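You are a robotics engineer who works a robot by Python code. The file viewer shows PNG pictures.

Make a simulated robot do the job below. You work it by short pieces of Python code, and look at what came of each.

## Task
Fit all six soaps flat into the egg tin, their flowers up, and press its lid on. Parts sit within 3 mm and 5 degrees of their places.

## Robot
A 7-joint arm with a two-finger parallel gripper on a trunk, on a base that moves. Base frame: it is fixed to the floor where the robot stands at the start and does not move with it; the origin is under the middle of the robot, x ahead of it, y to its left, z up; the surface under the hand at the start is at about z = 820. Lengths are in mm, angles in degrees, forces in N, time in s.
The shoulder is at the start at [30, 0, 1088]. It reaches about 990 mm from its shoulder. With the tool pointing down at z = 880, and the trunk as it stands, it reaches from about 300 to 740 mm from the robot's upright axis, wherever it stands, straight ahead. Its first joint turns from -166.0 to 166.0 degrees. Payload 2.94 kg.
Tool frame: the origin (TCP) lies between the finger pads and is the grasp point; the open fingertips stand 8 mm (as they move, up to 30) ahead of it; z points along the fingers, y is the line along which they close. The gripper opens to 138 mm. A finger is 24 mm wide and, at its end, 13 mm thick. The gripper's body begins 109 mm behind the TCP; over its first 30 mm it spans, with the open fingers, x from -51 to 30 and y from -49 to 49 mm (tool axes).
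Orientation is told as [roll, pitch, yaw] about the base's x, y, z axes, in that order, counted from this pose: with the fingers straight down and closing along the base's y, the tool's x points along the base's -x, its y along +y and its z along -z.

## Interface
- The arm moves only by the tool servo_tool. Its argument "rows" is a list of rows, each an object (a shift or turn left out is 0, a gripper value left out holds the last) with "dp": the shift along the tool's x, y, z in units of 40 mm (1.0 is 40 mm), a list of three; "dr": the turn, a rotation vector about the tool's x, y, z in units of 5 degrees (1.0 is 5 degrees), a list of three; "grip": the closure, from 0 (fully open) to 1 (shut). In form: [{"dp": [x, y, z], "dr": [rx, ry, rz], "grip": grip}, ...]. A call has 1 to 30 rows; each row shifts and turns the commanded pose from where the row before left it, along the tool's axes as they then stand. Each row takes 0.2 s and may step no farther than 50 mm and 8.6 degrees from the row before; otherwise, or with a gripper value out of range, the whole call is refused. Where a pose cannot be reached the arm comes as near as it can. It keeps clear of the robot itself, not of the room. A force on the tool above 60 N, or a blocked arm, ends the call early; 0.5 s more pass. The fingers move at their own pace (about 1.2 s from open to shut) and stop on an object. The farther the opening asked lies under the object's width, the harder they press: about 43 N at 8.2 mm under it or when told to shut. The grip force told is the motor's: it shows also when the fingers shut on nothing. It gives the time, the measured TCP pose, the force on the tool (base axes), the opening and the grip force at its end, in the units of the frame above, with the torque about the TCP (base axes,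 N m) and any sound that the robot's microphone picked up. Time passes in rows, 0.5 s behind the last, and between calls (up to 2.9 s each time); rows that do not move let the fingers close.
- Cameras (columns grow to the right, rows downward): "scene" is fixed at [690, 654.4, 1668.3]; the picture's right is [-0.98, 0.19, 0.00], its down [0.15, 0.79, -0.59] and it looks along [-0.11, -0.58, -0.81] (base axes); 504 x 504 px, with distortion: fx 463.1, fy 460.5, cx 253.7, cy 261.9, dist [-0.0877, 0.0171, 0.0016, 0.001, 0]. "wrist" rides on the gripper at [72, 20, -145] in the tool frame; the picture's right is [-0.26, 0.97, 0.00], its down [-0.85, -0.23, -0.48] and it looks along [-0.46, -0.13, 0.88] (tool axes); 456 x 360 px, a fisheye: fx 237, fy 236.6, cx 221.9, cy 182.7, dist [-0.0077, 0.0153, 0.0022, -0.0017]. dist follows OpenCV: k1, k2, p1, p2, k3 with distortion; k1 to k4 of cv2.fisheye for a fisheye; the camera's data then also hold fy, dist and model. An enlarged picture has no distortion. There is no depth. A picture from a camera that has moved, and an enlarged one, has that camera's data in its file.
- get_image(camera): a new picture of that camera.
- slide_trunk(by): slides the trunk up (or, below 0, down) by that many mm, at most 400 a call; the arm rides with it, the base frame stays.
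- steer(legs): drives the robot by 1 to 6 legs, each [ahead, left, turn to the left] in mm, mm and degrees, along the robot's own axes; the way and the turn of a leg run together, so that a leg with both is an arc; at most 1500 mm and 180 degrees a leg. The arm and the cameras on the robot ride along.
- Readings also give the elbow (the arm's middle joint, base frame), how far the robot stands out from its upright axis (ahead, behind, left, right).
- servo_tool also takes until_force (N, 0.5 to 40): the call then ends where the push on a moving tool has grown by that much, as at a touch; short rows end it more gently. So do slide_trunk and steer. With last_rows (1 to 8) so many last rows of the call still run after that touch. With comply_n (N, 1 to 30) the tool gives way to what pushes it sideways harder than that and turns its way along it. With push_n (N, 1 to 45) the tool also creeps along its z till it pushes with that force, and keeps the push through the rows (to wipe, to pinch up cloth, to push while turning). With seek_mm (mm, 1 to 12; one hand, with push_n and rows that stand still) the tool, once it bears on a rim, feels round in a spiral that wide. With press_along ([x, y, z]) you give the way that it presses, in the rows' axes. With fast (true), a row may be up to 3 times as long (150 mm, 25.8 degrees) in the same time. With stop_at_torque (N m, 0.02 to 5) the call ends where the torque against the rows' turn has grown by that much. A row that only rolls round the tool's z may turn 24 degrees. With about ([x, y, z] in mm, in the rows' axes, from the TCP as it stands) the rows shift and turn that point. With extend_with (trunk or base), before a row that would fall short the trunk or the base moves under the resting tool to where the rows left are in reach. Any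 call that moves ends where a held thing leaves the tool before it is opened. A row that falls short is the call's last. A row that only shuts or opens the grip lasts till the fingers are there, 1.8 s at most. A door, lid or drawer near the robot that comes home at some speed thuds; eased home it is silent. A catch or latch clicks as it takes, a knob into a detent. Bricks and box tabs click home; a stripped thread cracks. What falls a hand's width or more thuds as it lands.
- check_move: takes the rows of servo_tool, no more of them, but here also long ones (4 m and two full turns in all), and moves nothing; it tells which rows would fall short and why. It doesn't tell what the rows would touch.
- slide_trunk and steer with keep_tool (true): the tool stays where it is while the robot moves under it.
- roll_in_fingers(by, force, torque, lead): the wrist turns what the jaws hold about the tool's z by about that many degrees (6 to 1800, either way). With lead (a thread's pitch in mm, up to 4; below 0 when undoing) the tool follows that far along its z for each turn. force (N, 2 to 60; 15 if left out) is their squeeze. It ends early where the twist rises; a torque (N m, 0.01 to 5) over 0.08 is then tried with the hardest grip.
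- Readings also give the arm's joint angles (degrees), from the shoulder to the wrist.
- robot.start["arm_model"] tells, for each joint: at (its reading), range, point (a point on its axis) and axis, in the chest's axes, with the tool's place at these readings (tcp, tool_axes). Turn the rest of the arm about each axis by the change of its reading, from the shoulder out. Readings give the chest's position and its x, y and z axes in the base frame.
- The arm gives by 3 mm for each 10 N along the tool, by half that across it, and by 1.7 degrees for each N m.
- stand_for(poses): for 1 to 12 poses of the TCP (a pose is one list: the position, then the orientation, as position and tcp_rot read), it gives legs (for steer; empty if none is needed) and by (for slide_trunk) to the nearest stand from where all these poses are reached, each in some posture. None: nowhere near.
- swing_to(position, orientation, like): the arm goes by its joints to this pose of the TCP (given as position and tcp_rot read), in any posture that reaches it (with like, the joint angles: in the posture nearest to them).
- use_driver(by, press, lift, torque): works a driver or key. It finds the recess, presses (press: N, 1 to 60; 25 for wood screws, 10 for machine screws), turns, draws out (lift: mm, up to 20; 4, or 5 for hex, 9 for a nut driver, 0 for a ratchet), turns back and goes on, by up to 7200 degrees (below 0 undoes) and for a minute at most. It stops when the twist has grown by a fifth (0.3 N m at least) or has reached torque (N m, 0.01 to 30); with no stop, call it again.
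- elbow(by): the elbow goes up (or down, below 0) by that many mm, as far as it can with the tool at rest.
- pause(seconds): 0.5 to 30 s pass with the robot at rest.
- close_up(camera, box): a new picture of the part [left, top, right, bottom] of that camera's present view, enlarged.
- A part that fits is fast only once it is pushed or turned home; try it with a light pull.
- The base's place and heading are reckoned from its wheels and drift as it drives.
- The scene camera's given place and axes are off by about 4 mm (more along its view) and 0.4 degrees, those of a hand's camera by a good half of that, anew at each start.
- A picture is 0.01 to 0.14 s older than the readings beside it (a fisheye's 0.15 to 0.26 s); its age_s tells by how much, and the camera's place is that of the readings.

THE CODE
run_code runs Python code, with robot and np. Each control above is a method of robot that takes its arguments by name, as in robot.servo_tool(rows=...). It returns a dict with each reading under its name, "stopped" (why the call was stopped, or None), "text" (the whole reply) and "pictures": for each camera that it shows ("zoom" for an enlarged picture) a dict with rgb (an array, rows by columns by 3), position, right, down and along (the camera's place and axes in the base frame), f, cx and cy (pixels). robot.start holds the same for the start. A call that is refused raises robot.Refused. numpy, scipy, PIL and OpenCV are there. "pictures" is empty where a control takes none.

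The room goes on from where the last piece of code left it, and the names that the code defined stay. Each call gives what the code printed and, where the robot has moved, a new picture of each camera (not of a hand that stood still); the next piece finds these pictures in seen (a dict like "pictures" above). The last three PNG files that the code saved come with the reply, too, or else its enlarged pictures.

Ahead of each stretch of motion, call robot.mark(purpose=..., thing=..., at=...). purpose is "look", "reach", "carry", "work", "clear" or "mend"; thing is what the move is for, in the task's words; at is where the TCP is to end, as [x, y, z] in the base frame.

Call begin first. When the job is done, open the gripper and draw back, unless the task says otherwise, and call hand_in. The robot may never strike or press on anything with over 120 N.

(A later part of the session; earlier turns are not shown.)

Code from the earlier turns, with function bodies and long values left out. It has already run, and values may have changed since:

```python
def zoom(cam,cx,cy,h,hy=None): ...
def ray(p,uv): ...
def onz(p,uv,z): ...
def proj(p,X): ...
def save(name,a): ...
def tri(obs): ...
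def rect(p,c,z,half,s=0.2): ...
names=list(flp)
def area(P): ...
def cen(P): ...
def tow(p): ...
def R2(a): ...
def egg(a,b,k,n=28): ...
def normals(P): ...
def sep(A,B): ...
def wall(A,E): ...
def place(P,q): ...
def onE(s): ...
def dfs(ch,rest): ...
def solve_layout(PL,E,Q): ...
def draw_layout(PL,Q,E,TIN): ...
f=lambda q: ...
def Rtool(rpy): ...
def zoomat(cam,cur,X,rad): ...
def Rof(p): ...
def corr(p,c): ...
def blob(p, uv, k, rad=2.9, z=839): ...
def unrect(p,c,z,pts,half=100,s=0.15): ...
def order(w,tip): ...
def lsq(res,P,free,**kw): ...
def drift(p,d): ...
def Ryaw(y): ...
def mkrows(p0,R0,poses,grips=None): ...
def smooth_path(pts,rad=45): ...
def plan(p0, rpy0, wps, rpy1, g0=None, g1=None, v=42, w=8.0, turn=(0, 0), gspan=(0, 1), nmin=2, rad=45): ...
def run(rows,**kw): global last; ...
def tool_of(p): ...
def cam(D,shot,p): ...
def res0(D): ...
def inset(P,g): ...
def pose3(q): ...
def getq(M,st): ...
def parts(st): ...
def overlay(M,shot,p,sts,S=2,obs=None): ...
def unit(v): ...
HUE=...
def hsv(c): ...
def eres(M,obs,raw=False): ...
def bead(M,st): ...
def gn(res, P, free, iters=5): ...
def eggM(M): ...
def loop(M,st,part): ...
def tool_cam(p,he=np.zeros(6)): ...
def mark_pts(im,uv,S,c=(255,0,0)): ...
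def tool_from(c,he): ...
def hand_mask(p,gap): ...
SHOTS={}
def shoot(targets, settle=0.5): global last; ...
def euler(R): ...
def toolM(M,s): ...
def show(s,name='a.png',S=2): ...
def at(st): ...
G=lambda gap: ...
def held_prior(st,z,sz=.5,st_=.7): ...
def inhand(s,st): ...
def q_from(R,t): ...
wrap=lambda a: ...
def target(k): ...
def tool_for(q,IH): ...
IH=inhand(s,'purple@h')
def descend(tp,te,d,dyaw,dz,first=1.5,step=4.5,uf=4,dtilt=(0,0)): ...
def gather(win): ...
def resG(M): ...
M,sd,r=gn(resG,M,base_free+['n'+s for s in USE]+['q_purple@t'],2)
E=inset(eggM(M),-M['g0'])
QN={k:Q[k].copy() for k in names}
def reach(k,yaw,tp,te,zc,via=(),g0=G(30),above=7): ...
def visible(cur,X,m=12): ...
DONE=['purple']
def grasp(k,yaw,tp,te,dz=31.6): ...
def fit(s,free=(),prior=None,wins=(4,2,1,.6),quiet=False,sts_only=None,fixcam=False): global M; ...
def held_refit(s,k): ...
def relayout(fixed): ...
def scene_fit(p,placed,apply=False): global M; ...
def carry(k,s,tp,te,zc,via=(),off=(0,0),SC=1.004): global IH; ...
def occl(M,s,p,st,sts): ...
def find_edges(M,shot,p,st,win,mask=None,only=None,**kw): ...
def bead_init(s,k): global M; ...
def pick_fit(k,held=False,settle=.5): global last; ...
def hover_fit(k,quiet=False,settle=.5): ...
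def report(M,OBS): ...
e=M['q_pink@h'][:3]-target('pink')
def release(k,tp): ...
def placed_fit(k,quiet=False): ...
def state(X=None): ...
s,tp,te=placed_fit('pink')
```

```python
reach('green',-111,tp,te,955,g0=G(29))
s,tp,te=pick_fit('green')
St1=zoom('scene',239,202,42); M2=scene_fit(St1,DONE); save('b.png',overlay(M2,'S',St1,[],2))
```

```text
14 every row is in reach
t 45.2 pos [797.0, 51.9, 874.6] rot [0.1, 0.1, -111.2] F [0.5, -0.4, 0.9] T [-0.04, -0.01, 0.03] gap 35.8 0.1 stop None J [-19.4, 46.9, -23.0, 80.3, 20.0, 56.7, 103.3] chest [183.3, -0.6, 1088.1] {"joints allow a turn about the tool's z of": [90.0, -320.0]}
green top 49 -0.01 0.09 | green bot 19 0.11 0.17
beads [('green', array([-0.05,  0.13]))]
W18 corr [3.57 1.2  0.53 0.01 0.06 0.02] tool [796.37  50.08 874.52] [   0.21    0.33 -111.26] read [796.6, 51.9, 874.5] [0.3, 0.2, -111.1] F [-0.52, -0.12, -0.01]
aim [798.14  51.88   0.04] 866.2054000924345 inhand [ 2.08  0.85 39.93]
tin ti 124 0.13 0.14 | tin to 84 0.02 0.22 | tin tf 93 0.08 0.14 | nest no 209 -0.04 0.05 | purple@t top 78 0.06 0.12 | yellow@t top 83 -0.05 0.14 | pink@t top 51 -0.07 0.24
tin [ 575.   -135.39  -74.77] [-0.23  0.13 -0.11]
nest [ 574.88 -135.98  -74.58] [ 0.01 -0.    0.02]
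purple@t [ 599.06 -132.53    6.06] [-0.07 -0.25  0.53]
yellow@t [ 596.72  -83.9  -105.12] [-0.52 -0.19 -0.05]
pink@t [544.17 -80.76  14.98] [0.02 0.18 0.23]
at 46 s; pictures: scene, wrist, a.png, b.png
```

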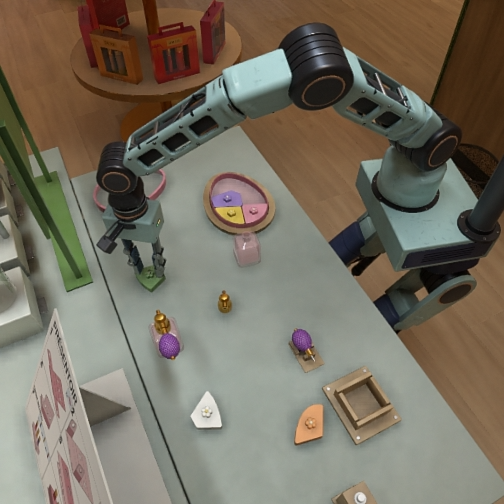

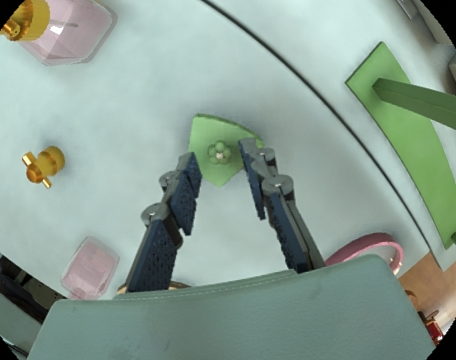

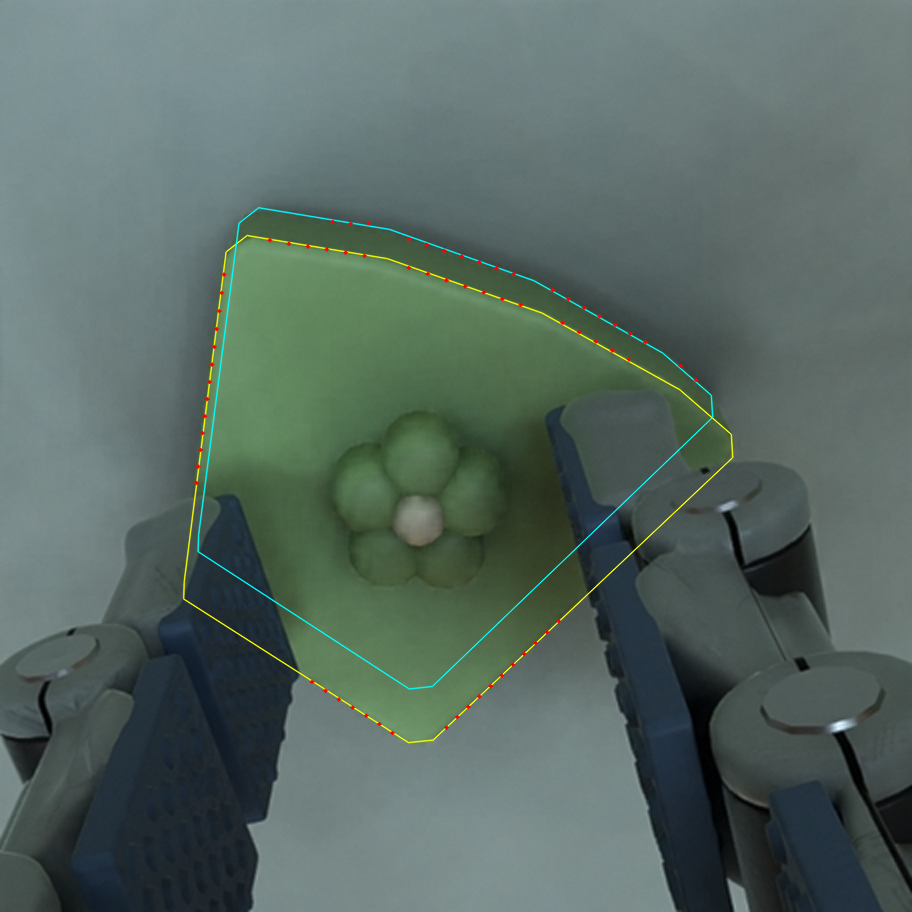

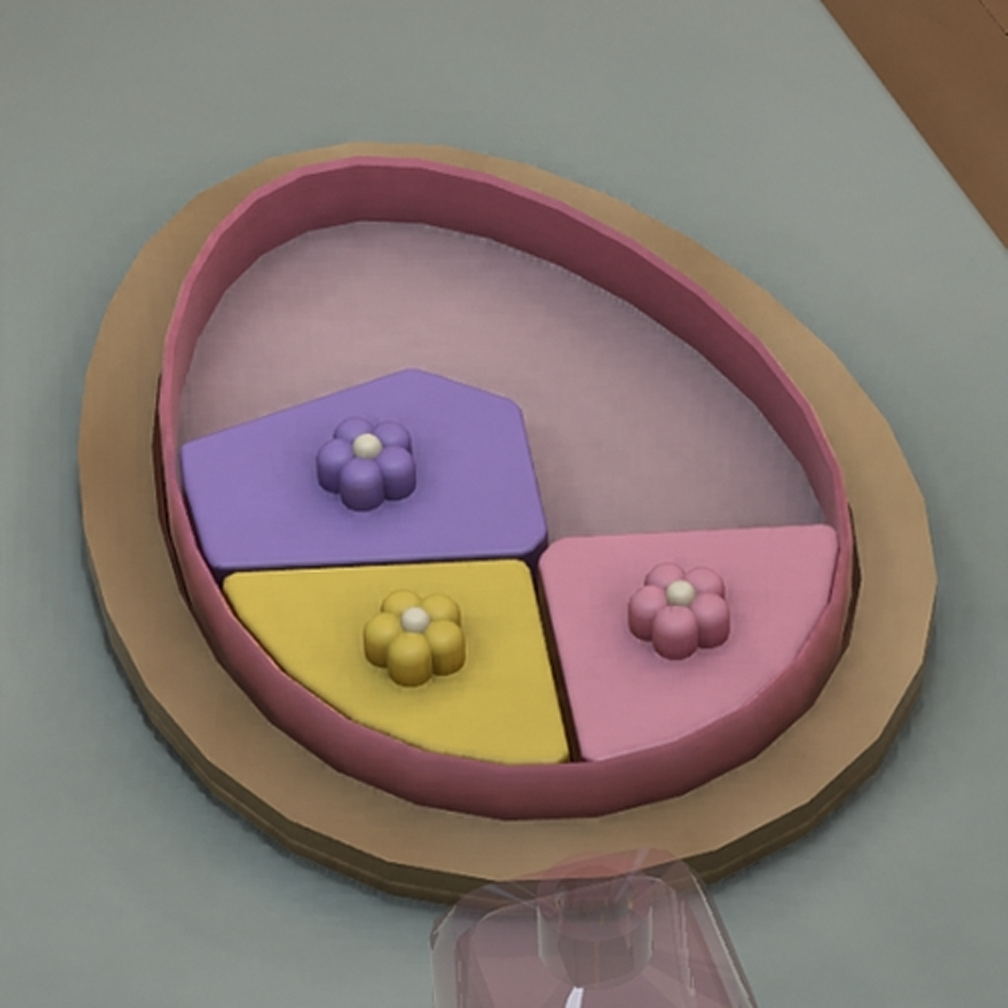

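```python
HUE['green']=(65,140)
grasp('green',-111,tp,te,dz=31.9)
s,tp,te=pick_fit('green',held=True,settle=0)
for st in ['tin']+[n+'@t' for n in DONE]: M['q_'+st]=(M['q_'+st]+M2['q_'+st])/2
relayout(DONE)
```

```text
t 47.2 pos [797.0, 54.9, 865.8] rot [0.3, -0.3, -110.7] F [0.0, -0.2, -0.8] T [0.03, 0.01, -0.01] gap 19.8 20.8 stop None J [-19.7, 47.9, -22.9, 79.9, 19.9, 56.1, 103.3] chest [183.3, -0.6, 1088.1] {'mean force': [-0.15, 0.05, 0.07], "joints allow a turn about the tool's z of": [90.0, -320.0]}
green@h top 32 -0.01 0.11 | green@h bot 16 0.04 0.16
beads [('green@h', array([-0.1 ,  0.11]))]
W19 corr [2.19 0.88 0.73 0.01 0.04 0.02] tool [798.11  52.83 866.47] [   0.25   -0.13 -110.73] read [797.0, 54.9, 865.8] [0.3, -0.3, -110.7] F [-0.15, 0.05, 0.07]
q_green@h [798.01  52.12   0.06 834.61   0.01   0.14] [0.95 0.95 0.3  0.2  0.27 0.27]
aim [798.14  51.88   0.04] 866.2054000924345 inhand [-0.63  0.02 31.86]
green [ 535.53 -131.49  162.18] vs nominal [-0.23  0.38 -0.17]
white [ 559.4  -180.39   33.89] vs nominal [-0.32  0.26  0.33]
orange [ 605.37 -185.18    9.61] vs nominal [-0.61 -0.06  0.39]
{'green': 1.59, 'white': 1.59, 'orange': 1.65} {'gr-pu': 1.57, 'pi-gr': 1.64, 'pu-wh': 1.66, 'gr-wh': 1.64, 'pu-or': 1.57, 'or-wh': 1.62}
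at 47 s; pictures: scene, wrist, a.png
```

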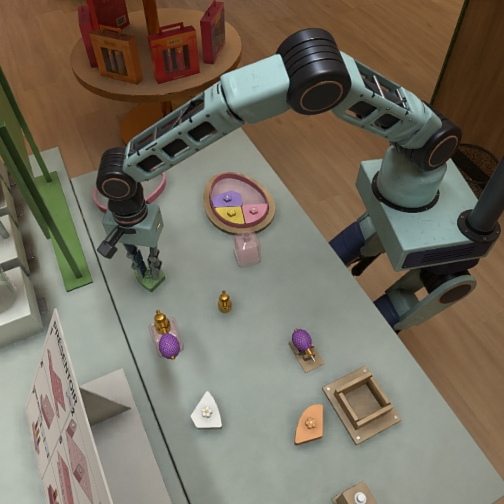

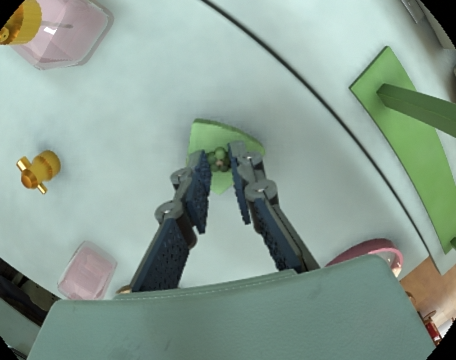

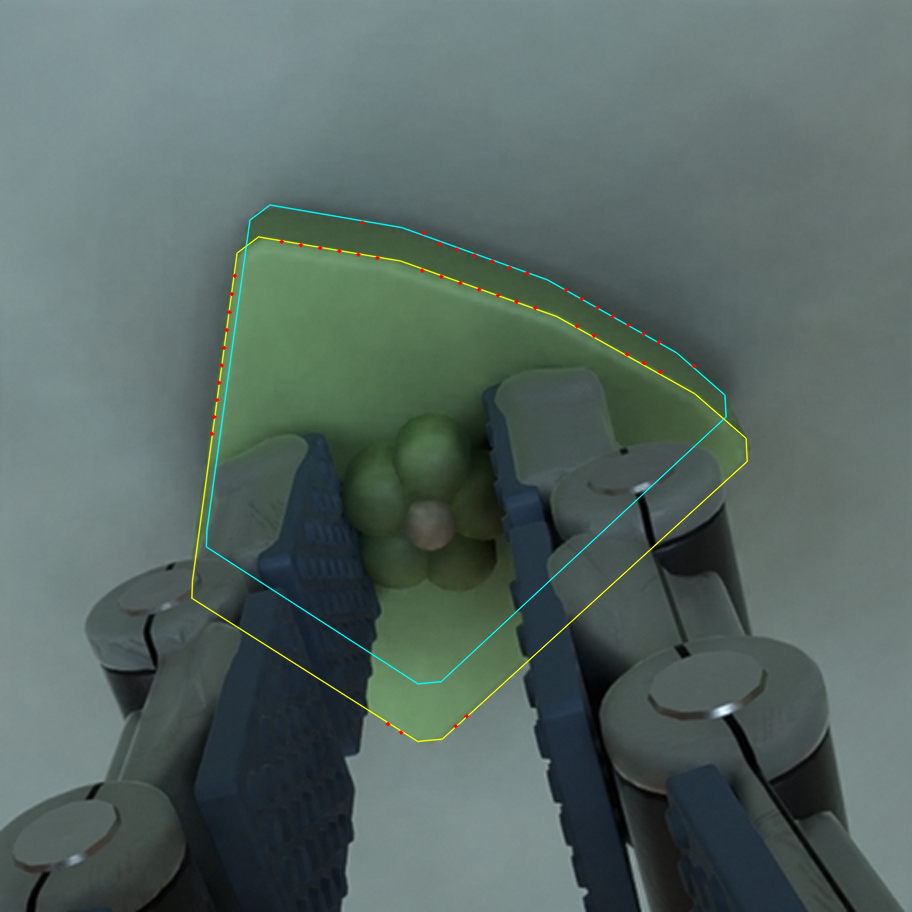

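```python
TINQ=M['q_tin'].copy(); TG=target('green')
carry('green',s,tp,te,930,off=(-.7,0))
s,tp,te=hover_fit('green'); print(M['q_green@h'][:3]-TG)
```

```text
to [ 533.46 -132.88  896.35] [ 0.25 -0.13 51.39]
23 every row is in reach
t 52.1 pos [532.4, -131.9, 897.1] rot [0.7, 0.2, 51.3] F [-0.1, -0.7, -0.6] T [-0.03, 0.02, -0.04] gap 19.8 20.6 stop None J [22.5, 13.0, 0.2, 130.9, -0.2, 36.7, -73.3] chest [183.5, -0.7, 1088.1] {"joints allow a turn about the tool's z of": [310.0, -160.0]}
green@h top 80 0.02 0.14 | green@h bot 43 -0.07 0.17 | tin ti 153 -0.06 0.30 | purple@t top 10 -0.06 0.08 | purple@t bot 19 -0.03 0.06 | yellow@t top 39 0.01 0.09 | pink@t top 12 -0.02 0.12 | tin to 46 0.24 0.22 | tin tf 43 -0.05 0.25 | nest no 129 -0.04 0.08 | lid lo 128 0.02 0.10 | lid li 129 -0.00 0.05 | lid lb 59 -0.08 0.04
beads [('green@h', array([0.03, 0.23])), ('purple@t', array([-0.39,  0.47])), ('yellow@t', array([-0.22, -0.  ]))]
W20 corr [-1.59  0.77  0.25 -0.02  0.05 -0.01] tool [ 535.4  -131.41  897.35] [ 0.54  0.39 51.05] read [532.9, -130.1, 896.7] [0.6, 0.2, 51.2] F [0.05, -0.16, -0.78]
q_green@h [ 535.35 -131.11  161.84  865.4    -0.44   -0.15] [0.09 0.1  0.14 0.24 0.41 0.31]
q_purple@t [ 598.83 -131.93    5.84] [0.25 0.17 0.37]
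q_yellow@t [ 596.86  -83.3  -105.03] [0.15 0.14 0.38]
q_pink@t [543.78 -80.61  14.75] [0.21 0.26 0.47]
q_tin [ 574.82 -135.66  -74.85] [0.06 0.08 0.08]
moved {'purple@t': [-0.26, 0.48, 0.05], 'yellow@t': [-0.12, 0.5, 0.07], 'pink@t': [-0.39, 0.24, -0.11], 'tin': [-0.3, -0.2, -0.14]}
ERR [ 0.11  0.5  -0.2 ] bottom over rim 6.40 over floor 22.75 tilt [-0.44 -0.15] inhand [-0.43 -0.07 31.95] wall gap 1.73 {'purple': 1.36, 'yellow': 12.09, 'pink': 1.35}
[-0.18  0.39 -0.33]
at 53 s; pictures: scene, wrist, a.png
```

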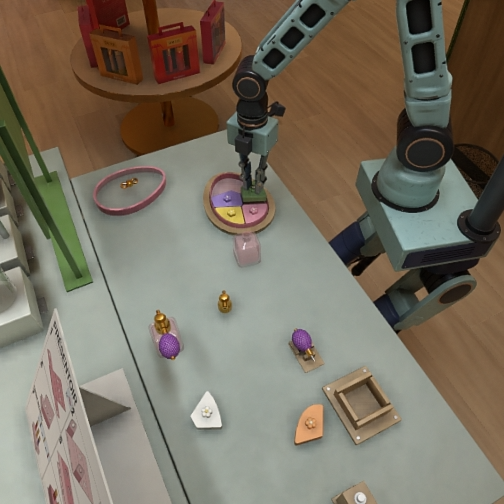

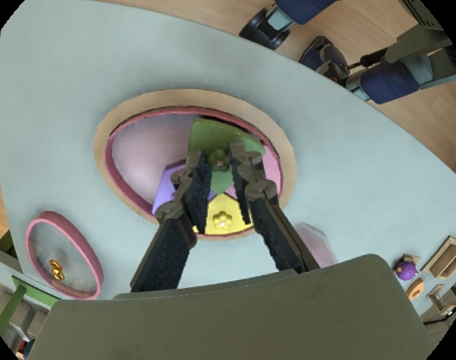

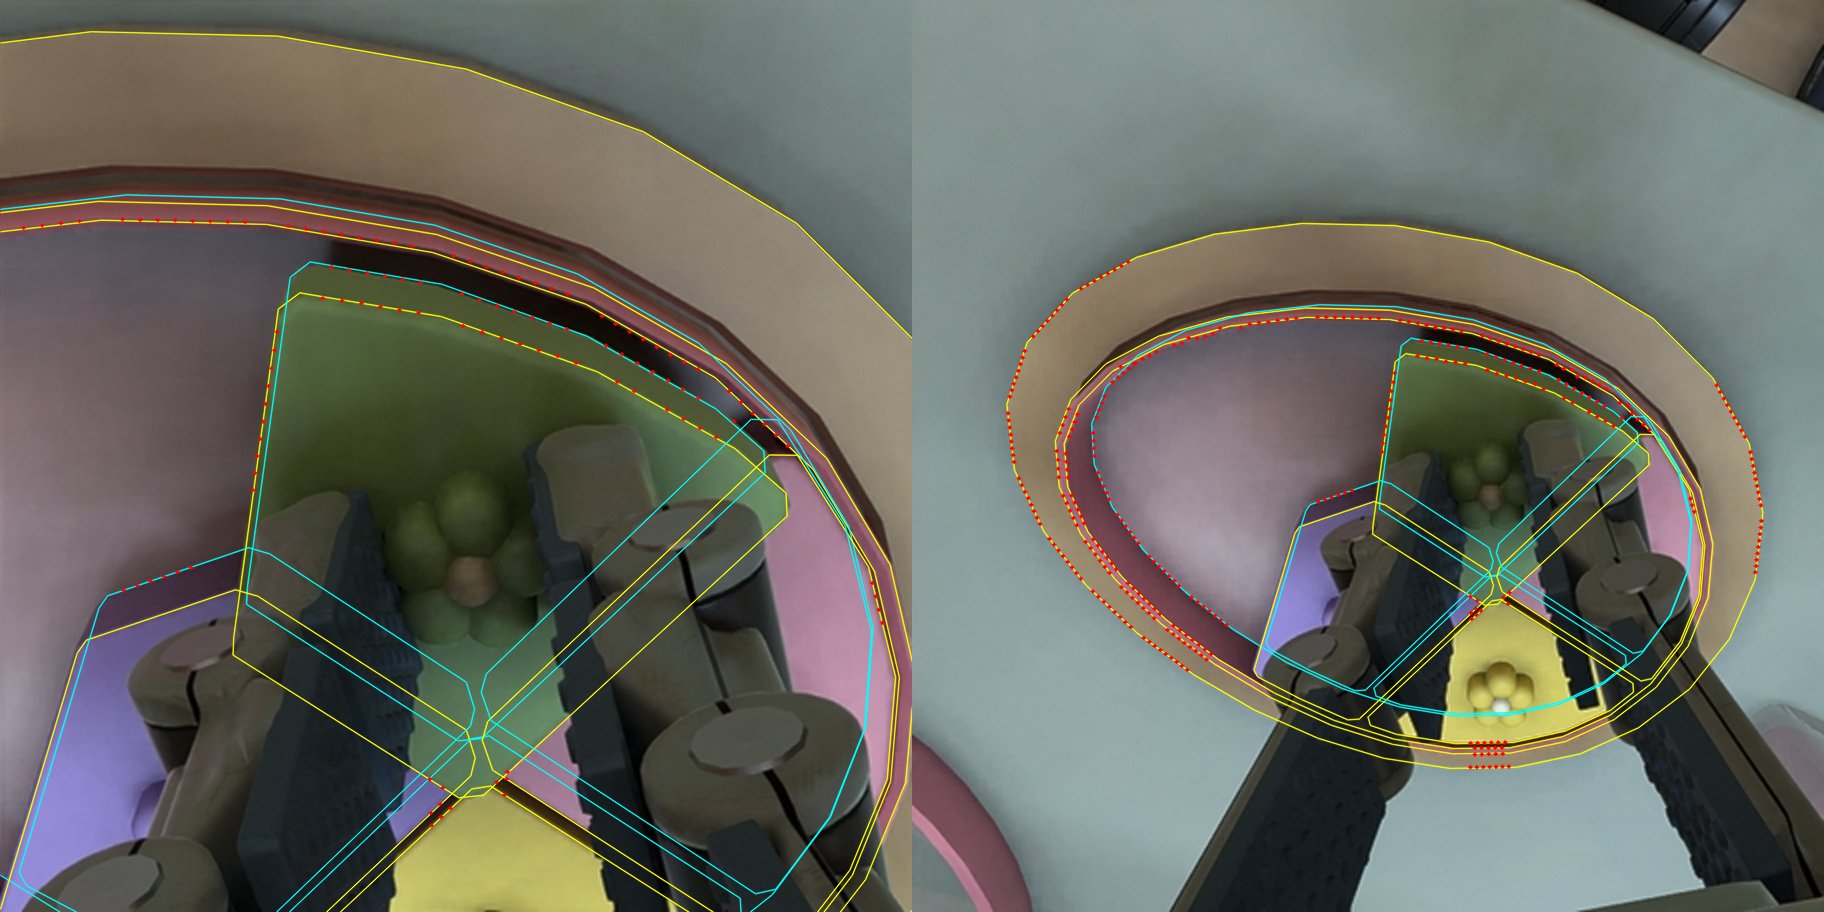

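```python
descend(tp,te,[-0.1,-0.3],0.2,20.3,first=2.5,uf=3)
s,tp,te=hover_fit('green'); print(M['q_green@h'][:3]-TG)
```

```text
t 54.1 pos [532.9, -130.9, 875.4] rot [0.7, 0.2, 51.8] F [0.9, -0.4, 0.1] T [0.03, -0.02, -0.02] gap 19.8 20.9 stop None J [22.6, 15.9, 0.3, 131.5, -0.3, 33.2, -73.6] chest [183.2, -0.6, 1088.1] {"joints allow a turn about the tool's z of": [310.0, -160.0]}
green@h top 75 -0.03 0.15 | tin ti 152 0.02 0.33 | tin to 57 0.18 0.28 | purple@t top 21 0.02 0.07 | yellow@t top 40 0.08 0.06 | pink@t top 12 -0.05 0.07 | tin tf 43 0.05 0.09 | nest no 130 -0.02 0.06 | lid lo 124 0.02 0.10 | lid li 124 0.01 0.04 | lid lb 59 -0.09 0.03
beads [('green@h', array([0.05, 0.29])), ('purple@t', array([0.55, 0.18])), ('yellow@t', array([-0.08,  0.06]))]
W21 corr [-1.16  0.98  0.98 -0.03  0.07  0.12] tool [ 536.04 -131.78  876.57] [ 0.57  0.34 51.53] read [532.9, -130.9, 875.2] [0.7, 0.2, 51.8] F [0.01, 0.64, -0.52]
q_green@h [ 536.02 -131.35  162.14  844.66   -0.22    0.38] [0.11 0.1  0.15 0.27 0.42 0.37]
q_purple@t [ 598.69 -132.03    5.54] [0.25 0.18 0.38]
q_yellow@t [ 596.89  -83.21 -104.76] [0.13 0.12 0.36]
q_pink@t [543.92 -80.26  14.92] [0.23 0.22 0.43]
q_tin [ 575.06 -135.39  -74.72] [0.06 0.07 0.08]
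moved {'purple@t': [-0.14, -0.1, -0.3], 'yellow@t': [0.03, 0.09, 0.27], 'pink@t': [0.14, 0.35, 0.17], 'tin': [0.24, 0.28, 0.13]}
ERR [ 0.54  0.07 -0.03] bottom over rim -14.33 over floor 2.01 tilt [-0.22  0.38] inhand [-0.52 -0.03 31.91] wall gap 2.13 {'purple': 0.7, 'yellow': 11.82, 'pink': 1.93}
[ 0.48  0.15 -0.04]
at 55 s; pictures: scene, wrist, a.png
```

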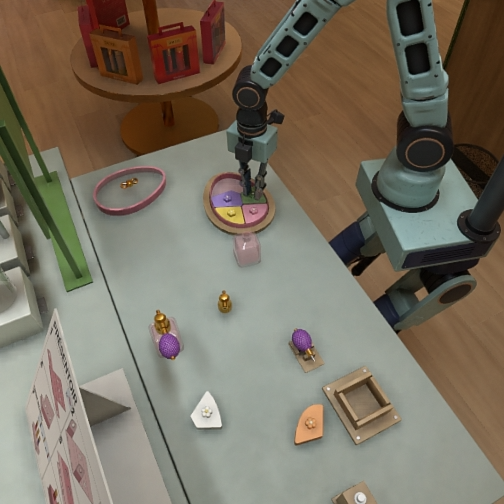

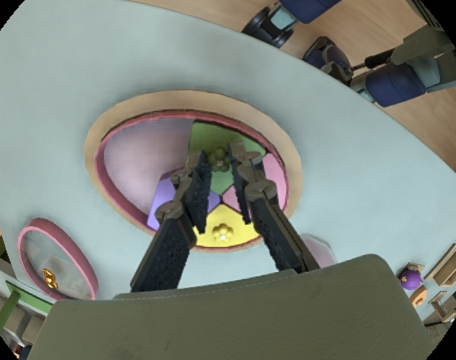

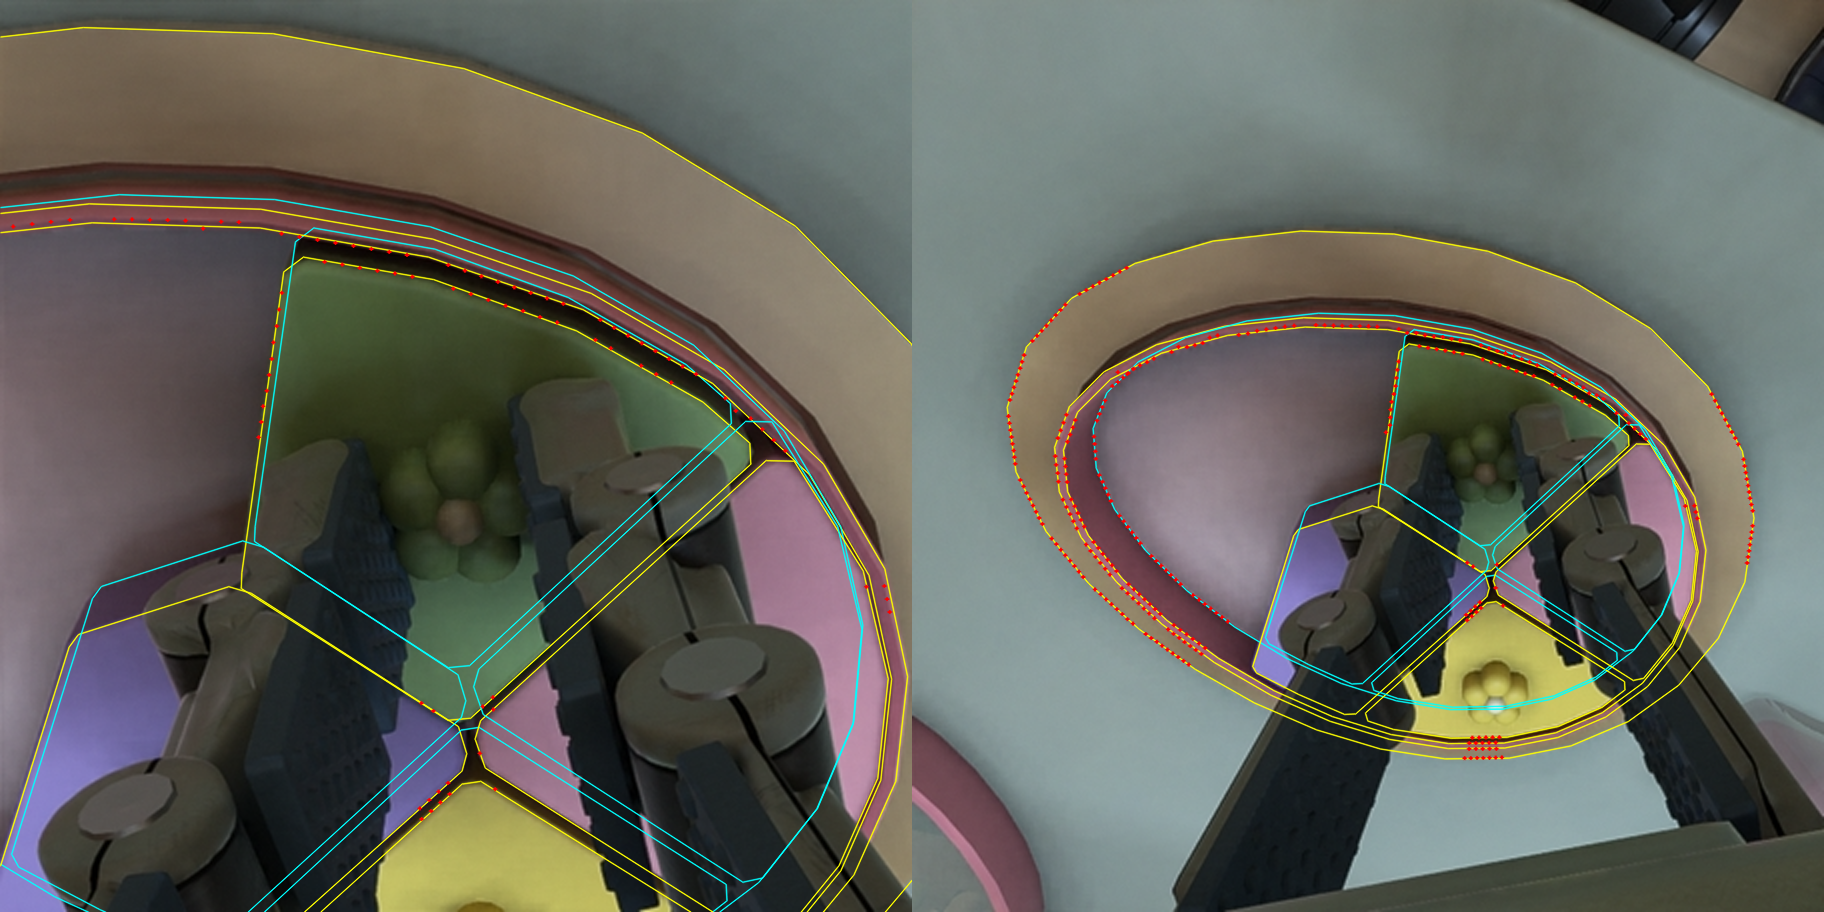

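```python
descend(tp,te,[-0.7,0.3],0,3.2,first=1.2,step=.7,uf=2.5)
release('green',tp)
s,tp,te=placed_fit('green')
```

```text
t 56.1 pos [530.7, -130.7, 874.2] rot [0.6, 0.2, 51.8] F [-0.9, 0.3, 0.6] T [-0.02, -0.03, -0.02] gap 19.8 20.8 stop stopped in row 4: the force on the tool changed by as much as was asked; the commanded pose now lies on the row's line, as far along as the tool got J [22.8, 16.1, 0.3, 131.8, -0.2, 32.7, -73.9] chest [183.3, -0.6, 1088.1] {"joints allow a turn about the tool's z of": [310.0, -160.0], 'stopped in row 4': "the force on the tool changed by as much as was asked; the commanded pose now lies on the row's line, as far along as the tool got"}
t 57.4 pos [530.7, -130.7, 874.1] rot [0.6, 0.2, 51.8] F [0.2, -0.8, 0.8] T [0.02, 0.02, -0.01] gap 29.2 0.0 stop None J [22.8, 16.1, 0.3, 131.8, -0.2, 32.7, -74.0] chest [183.3, -0.6, 1088.1] {'mean force': [0.04, 0.02, -0.01], "joints allow a turn about the tool's z of": [310.0, -160.0]}
green@t top 98 -0.07 0.15 | tin ti 117 0.06 0.34 | purple@t top 67 0.00 0.07 | yellow@t top 106 0.12 0.08 | pink@t top 62 -0.01 0.05 | tin to 66 0.17 0.13 | tin tf 36 0.05 0.09 | nest no 138 -0.02 0.07 | lid lo 122 0.02 0.10 | lid li 122 0.01 0.04 | lid lb 57 -0.10 0.04
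beads [('green@t', array([-0.12,  0.52])), ('purple@t', array([ 0.08, -0.03])), ('yellow@t', array([-0.04, -0.01])), ('pink@t', array([ 0.54, -0.23]))]
W22 corr [-0.15  1.06  1.08 -0.03  0.13 -0.01] tool [ 534.96 -132.72  874.8 ] [ 0.55  0.28 51.53] read [530.7, -130.7, 874.1] [0.6, 0.2, 51.8] F [0.04, 0.02, -0.01]
q_purple@t [ 598.69 -131.9     5.7 ] [0.12 0.12 0.31]
q_yellow@t [ 596.85  -83.14 -104.68] [0.1  0.1  0.36]
q_pink@t [543.81 -80.28  14.82] [0.13 0.14 0.47]
q_green@t [ 535.2  -132.19  161.87] [0.07 0.08 0.14]
q_tin [ 575.17 -135.2   -74.68] [0.07 0.07 0.1 ]
moved {'purple@t': [0.0, 0.13, 0.16], 'yellow@t': [-0.04, 0.07, 0.08], 'pink@t': [-0.11, -0.02, -0.1], 'green@t': [-0.82, -0.85, -0.27], 'tin': [0.11, 0.19, 0.04]} inhand [-0.72 -0.17 32.15]
purple [ 598.69 -131.9     5.7 ] off nominal [-0.26  1.14  0.54] wall 1.29
yellow [ 596.85  -83.14 -104.68] off nominal [-0.63  0.82  0.94] wall 0.9
pink [543.81 -80.28  14.82] off nominal [-1.08  0.96 -0.09] wall 0.01
green [ 535.2  -132.19  161.87] off nominal [-0.09 -0.61 -0.5 ] wall 0.88
at 57 s; pictures: scene, wrist, a.png
```

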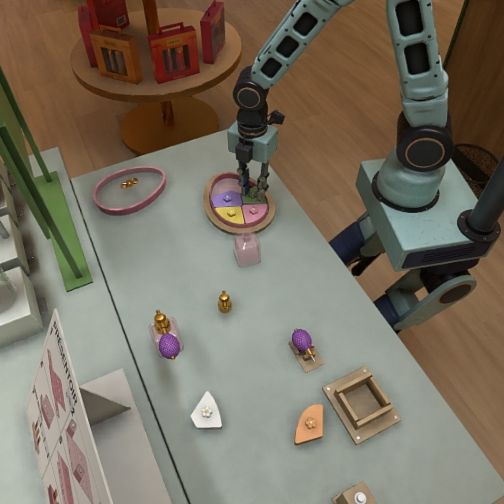

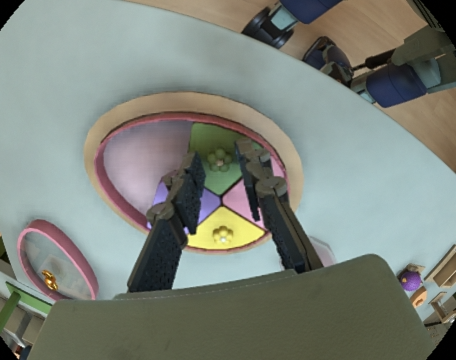

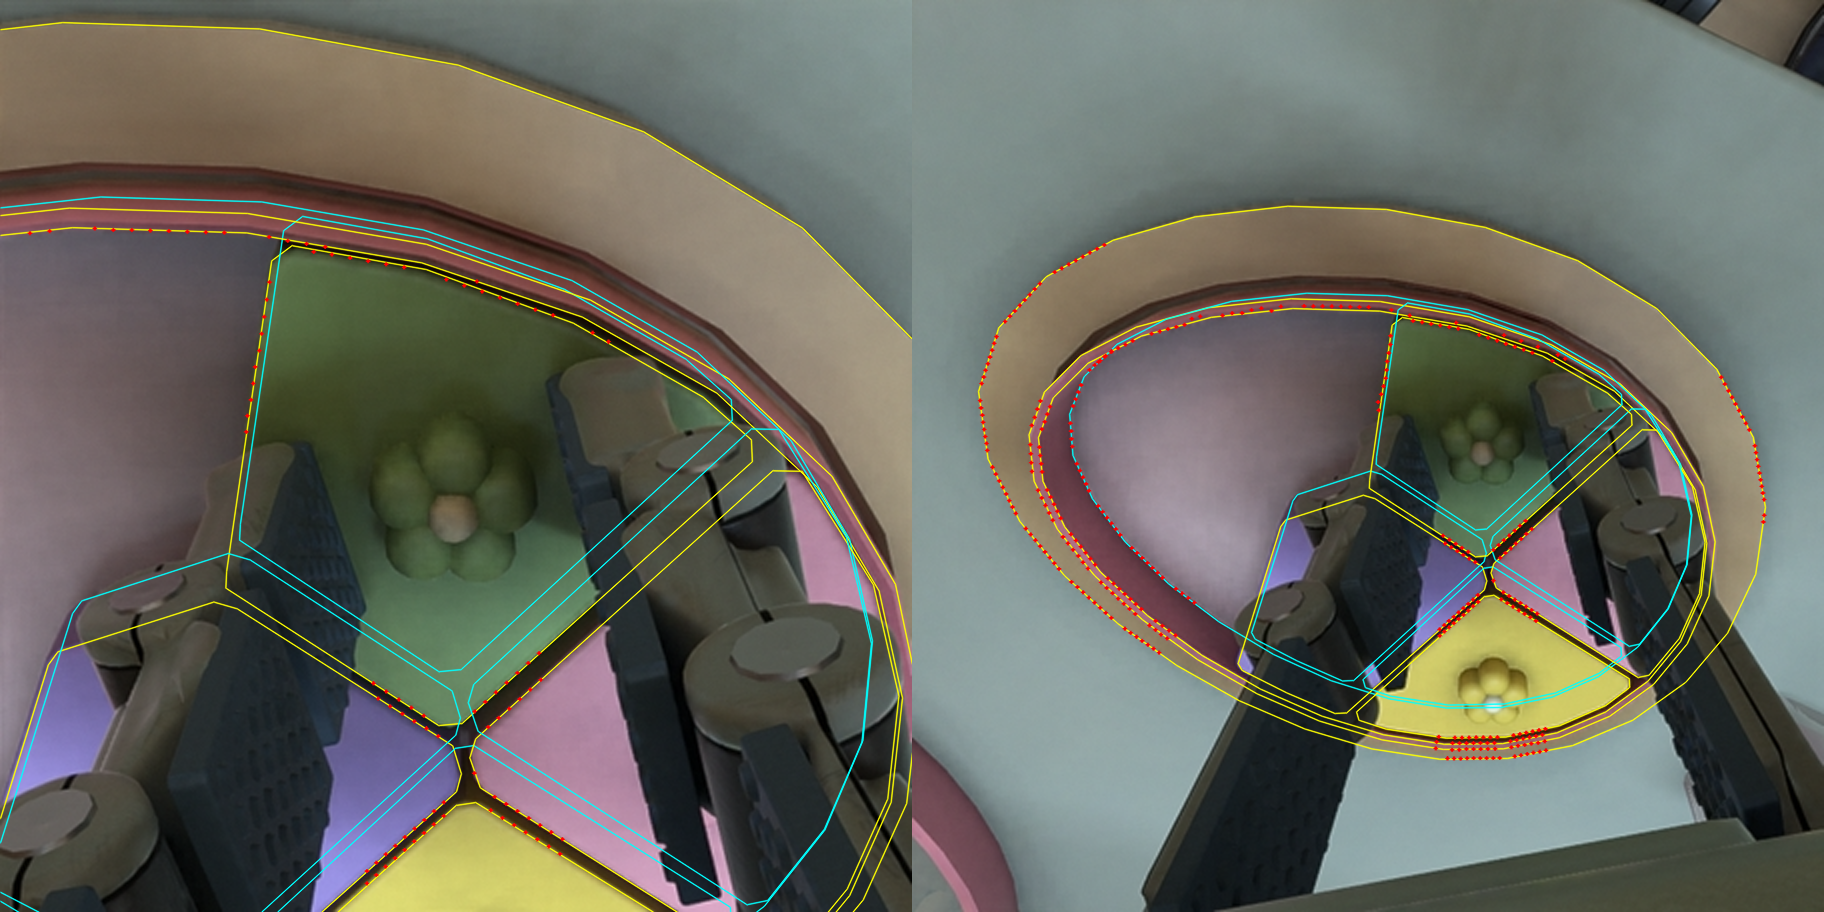

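```python
reach('white',19,tp,te,965,g0=G(29))
s,tp,te=pick_fit('white')
St1=zoom('scene',239,202,42); M2=scene_fit(St1,DONE); save('b.png',overlay(M2,'S',St1,[],2))
```

```text
17 every row is in reach
t 61.1 pos [712.9, 376.3, 875.6] rot [0.1, -0.3, 18.9] F [0.3, 0.1, -0.2] T [-0.04, -0.01, 0.04] gap 35.1 0.0 stop None J [-31.0, 51.4, 10.5, 68.2, -9.4, 60.8, 23.3] chest [183.3, -0.6, 1088.1] {"joints allow a turn about the tool's z of": [180.0, -220.0]}
white top 48 0.01 0.11 | white bot 27 -0.12 0.16
beads [('white', array([-0.09,  0.08]))]
W23 corr [-3.93  1.4   0.11  0.04 -0.03  0.07] tool [714.25 370.81 876.58] [ 0.06 -0.19 18.77] read [712.8, 376.1, 876.0] [0.2, -0.4, 18.9] F [-0.05, 0.03, -0.28]
aim [716.63 373.6   -0.25] 866.2054000924345 inhand [-3.01  1.84 41.99]
tin ti 63 0.06 0.06 | tin to 52 0.10 0.15 | tin tf 54 0.07 0.07 | nest no 112 0.01 0.11 | purple@t top 57 0.05 0.14 | yellow@t top 46 -0.02 0.15 | pink@t top 3 0.02 0.03 | green@t top 4 0.01 0.20
tin [ 574.84 -135.39  -74.52] [-0.34 -0.19  0.17]
nest [ 574.82 -135.9   -74.5 ] [-0.05  0.07  0.11]
purple@t [ 598.82 -132.55    6.25] [ 0.12 -0.65  0.55]
yellow@t [ 596.71  -83.86 -105.13] [-0.14 -0.72 -0.45]
pink@t [543.75 -80.78  14.7 ] [-0.06 -0.5  -0.13]
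green@t [ 535.14 -132.59  161.79] [-0.05 -0.39 -0.08]
at 62 s; pictures: scene, wrist, a.png, b.png
```

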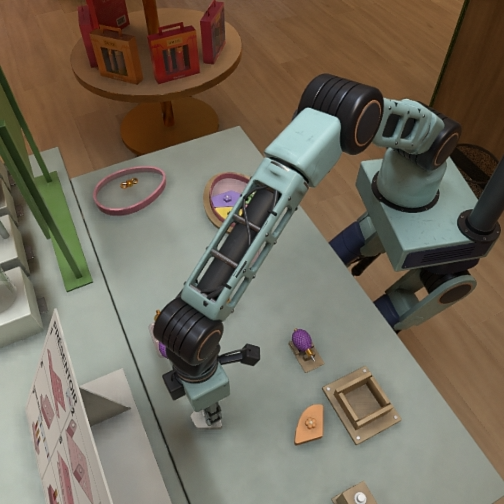

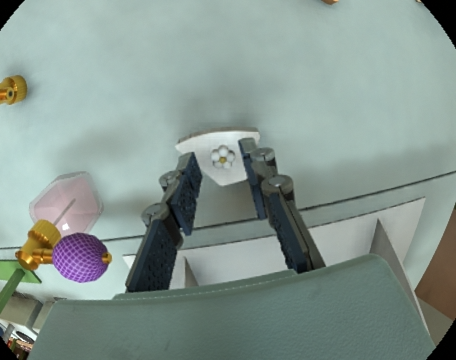

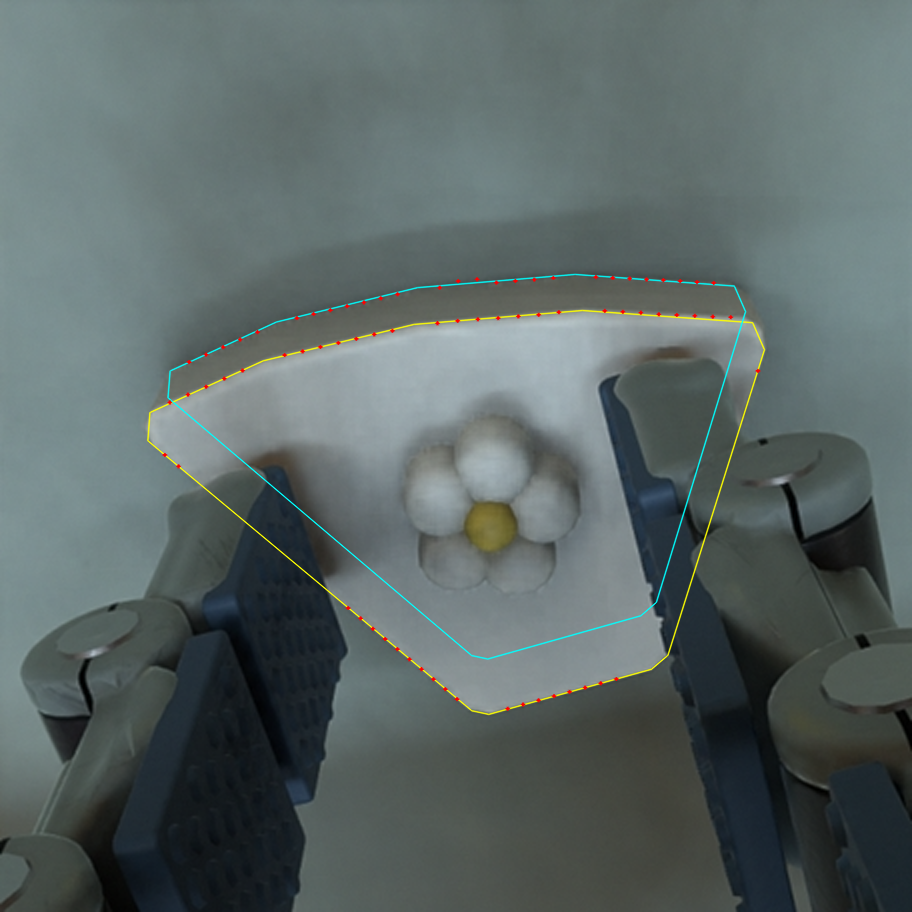

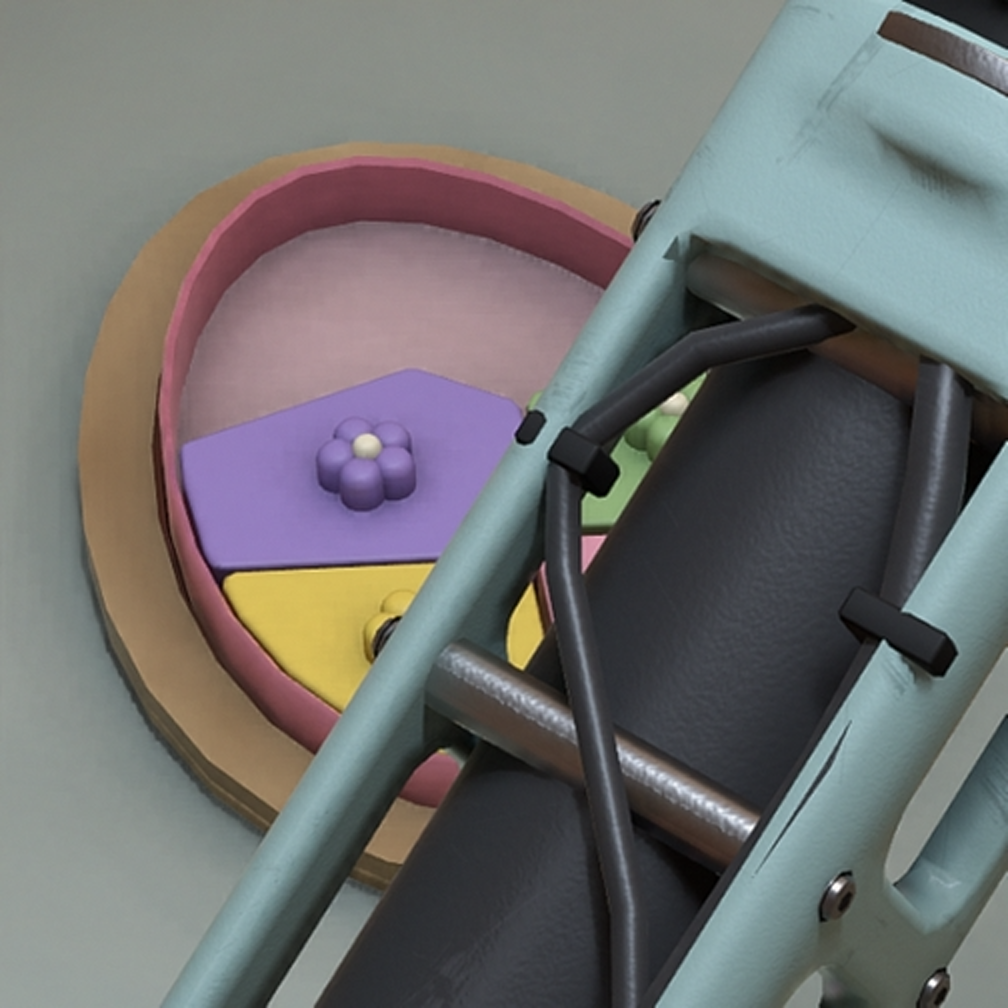

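```python
grasp('white',19,tp,te,dz=31.9)
s,tp,te=pick_fit('white',held=True,settle=0)
for st in ['tin']+[n+'@t' for n in DONE]: M['q_'+st]=(M['q_'+st]+M2['q_'+st])/2
relayout(DONE)
```

```text
t 63.1 pos [715.6, 377.5, 865.9] rot [0.1, -0.3, 19.1] F [-0.2, 0.7, 0.2] T [0.0, -0.01, 0.02] gap 19.5 20.7 stop None J [-31.2, 52.7, 10.4, 67.5, -9.5, 60.3, 23.2] chest [183.3, -0.6, 1088.1] {'mean force': [0.23, -0.11, 1.29], "joints allow a turn about the tool's z of": [180.0, -220.0]}
white@h top 37 0.01 0.09 | white@h bot 27 -0.08 0.17
beads [('white@h', array([-0.03,  0.06]))]
W24 corr [-3.33  0.93 -1.54  0.03 -0.02  0.  ] tool [716.51 374.05 866.11] [ 0.   -0.17 18.84] read [715.6, 377.5, 865.9] [0.1, -0.3, 19.1] F [0.23, -0.11, 1.29]
q_white@h [716.59 373.97  -0.31 834.6   -0.04  -0.15] [0.95 0.95 0.24 0.2  0.27 0.24]
aim [716.63 373.6   -0.25] 866.2054000924345 inhand [ 0.04 -0.1  31.51]
white [ 559.77 -180.72   34.07] vs nominal [0.24 0.51 0.39]
orange [ 605.59 -184.87    9.91] vs nominal [-0.63  0.18  0.58]
{'white': 1.48, 'orange': 1.48} {'pu-wh': 1.67, 'wh-gr': 1.38, 'pu-or': 1.54, 'or-wh': 1.41}
at 63 s; pictures: scene, wrist, a.png
```

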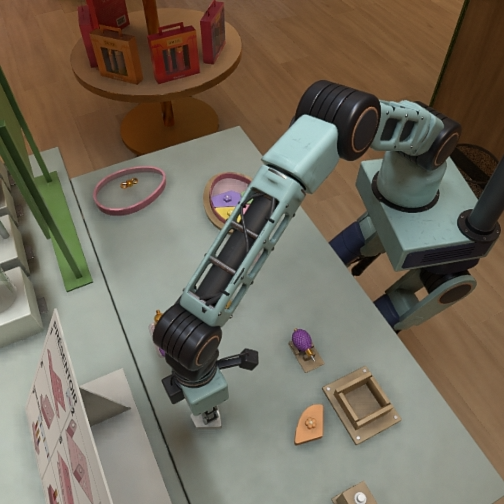

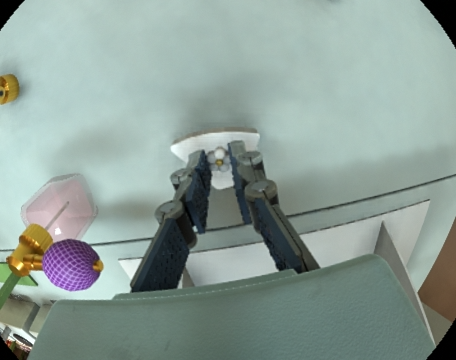

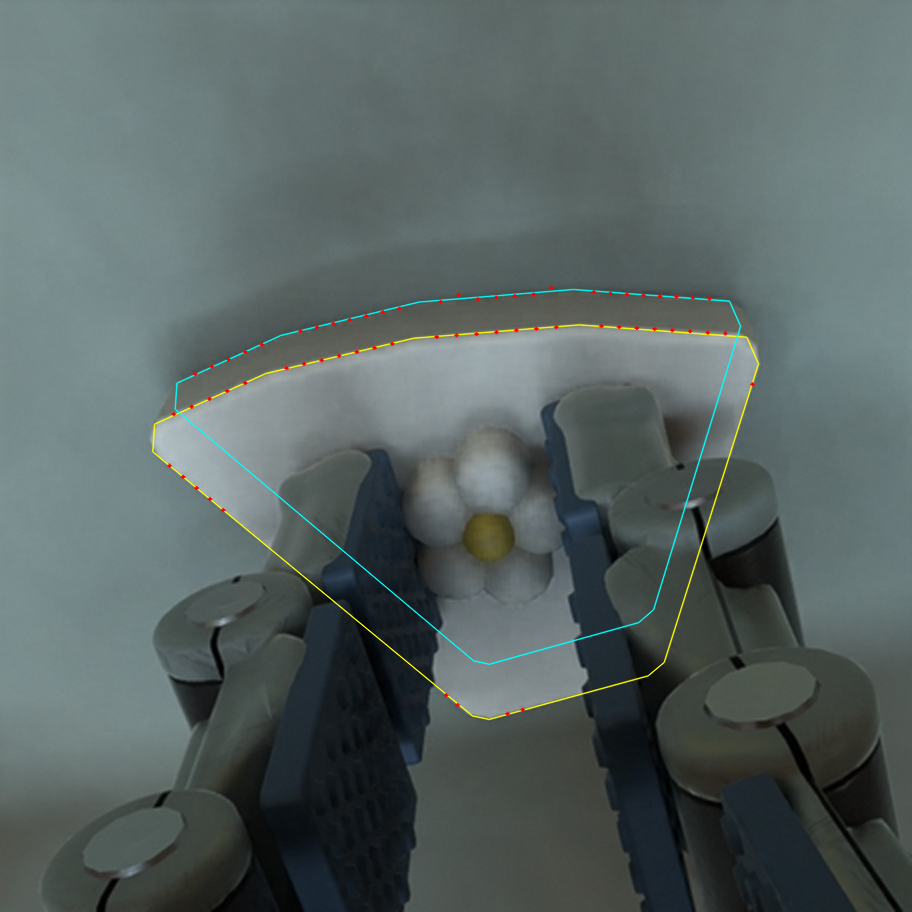

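```python
def carry(k,s,tp,te,zc,via=(),off=(0,0),SC=1.004,hov=5.5):
    global IH
    M['q_'+k+'@h'][4:]=0; IH=inhand(s,k+'@h')
    q=np.r_[target(k),M['zr']+M['hs']+hov,0,0]; q[:2]+=off
    tg,eg=tool_for(q,IH); tg[:2]=tp[:2]+(tg[:2]-tp[:2])*SC
    eg[2]=te[2]+wrap(q[2]-M['q_'+k+'@h'][2]); print('to',tg,eg)
    rows,_=plan(tp,te,[[tp[0],tp[1],zc]]+[[*v,zc] for v in via]+[[tg[0],tg[1],zc],tg],eg,v=42,w=8.4,turn=(20,25),rad=50)
    c=robot.check_move(rows=rows)['text']; print(len(rows),c); assert c.startswith('every row')
    robot.mark(purpose='carry',thing=k+' soap',at=[float(tg[0]),float(tg[1]),float(tg[2]-16.3-hov)])
    run(rows)
TG=target('white')
carry('white',s,tp,te,978,hov=7.5)
s,tp,te=hover_fit('white'); print(M['q_white@h'][:3]-TG)
```

```text
to [ 559.03 -182.93  898.  ] [ 0.   -0.17 53.21]
20 every row is in reach
t 67.5 pos [561.9, -181.2, 898.2] rot [0.2, 0.2, 53.5] F [0.1, 0.0, -1.0] T [0.05, -0.01, -0.02] gap 19.5 20.6 stop None J [27.3, 18.3, -0.2, 122.4, 0.0, 39.4, -80.8] chest [185.3, -0.3, 1088.8] {"joints allow a turn about the tool's z of": [310.0, -150.0]}
white@h top 40 0.06 0.09 | tin ti 168 0.05 0.24 | tin to 72 0.08 0.26 | tin tf 18 -0.05 0.14 | purple@t top 23 -0.03 0.06 | purple@t bot 2 0.17 0.02 | green@t top 89 -0.04 0.12 | nest no 151 -0.01 0.07 | pink@t top 116 0.04 0.08 | lid lo 94 0.01 0.02 | lid li 86 0.00 0.01 | lid lb 41 -0.09 0.03
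beads [('white@h', array([0.01, 0.04])), ('pink@t', array([-0.03, -0.14])), ('green@t', array([-0.02,  0.23]))]
W25 corr [ 0.04  0.58  0.35 -0.12  0.02  0.02] tool [ 564.7  -181.28  897.89] [ 0.22  0.16 53.29] read [561.9, -181.3, 898.0] [0.2, 0.2, 53.5] F [0.03, -0.05, -0.31]
q_white@h [ 564.38 -181.52   33.93  866.5     0.15   -0.18] [0.12 0.14 0.24 0.27 0.43 0.37]
q_purple@t [ 598.86 -132.21    5.88] [0.1  0.17 0.46]
q_yellow@t [ 596.78  -83.5  -104.91] [0.5 0.5 0.5]
q_pink@t [543.52 -80.46  15.25] [0.08 0.09 0.16]
q_green@t [ 535.11 -132.26  162.16] [0.08 0.09 0.15]
q_tin [ 574.98 -135.64  -75.43] [0.05 0.07 0.08]
moved {'purple@t': [0.11, 0.01, -0.09], 'yellow@t': [0.0, 0.0, 0.0], 'pink@t': [-0.26, 0.07, 0.49], 'green@t': [-0.06, 0.14, 0.33], 'tin': [-0.02, -0.34, -0.83]}
ERR [ 5.3  -0.68  0.69] bottom over rim 7.51 over floor 23.85 tilt [ 0.15 -0.18] inhand [ 0.3  -0.01 31.4 ] wall gap 2.52 {'purple': -0.22, 'yellow': 46.97, 'pink': 41.72, 'green': 4.29}
[ 4.61 -0.8  -0.14]
at 68 s; pictures: scene, wrist, a.png
```

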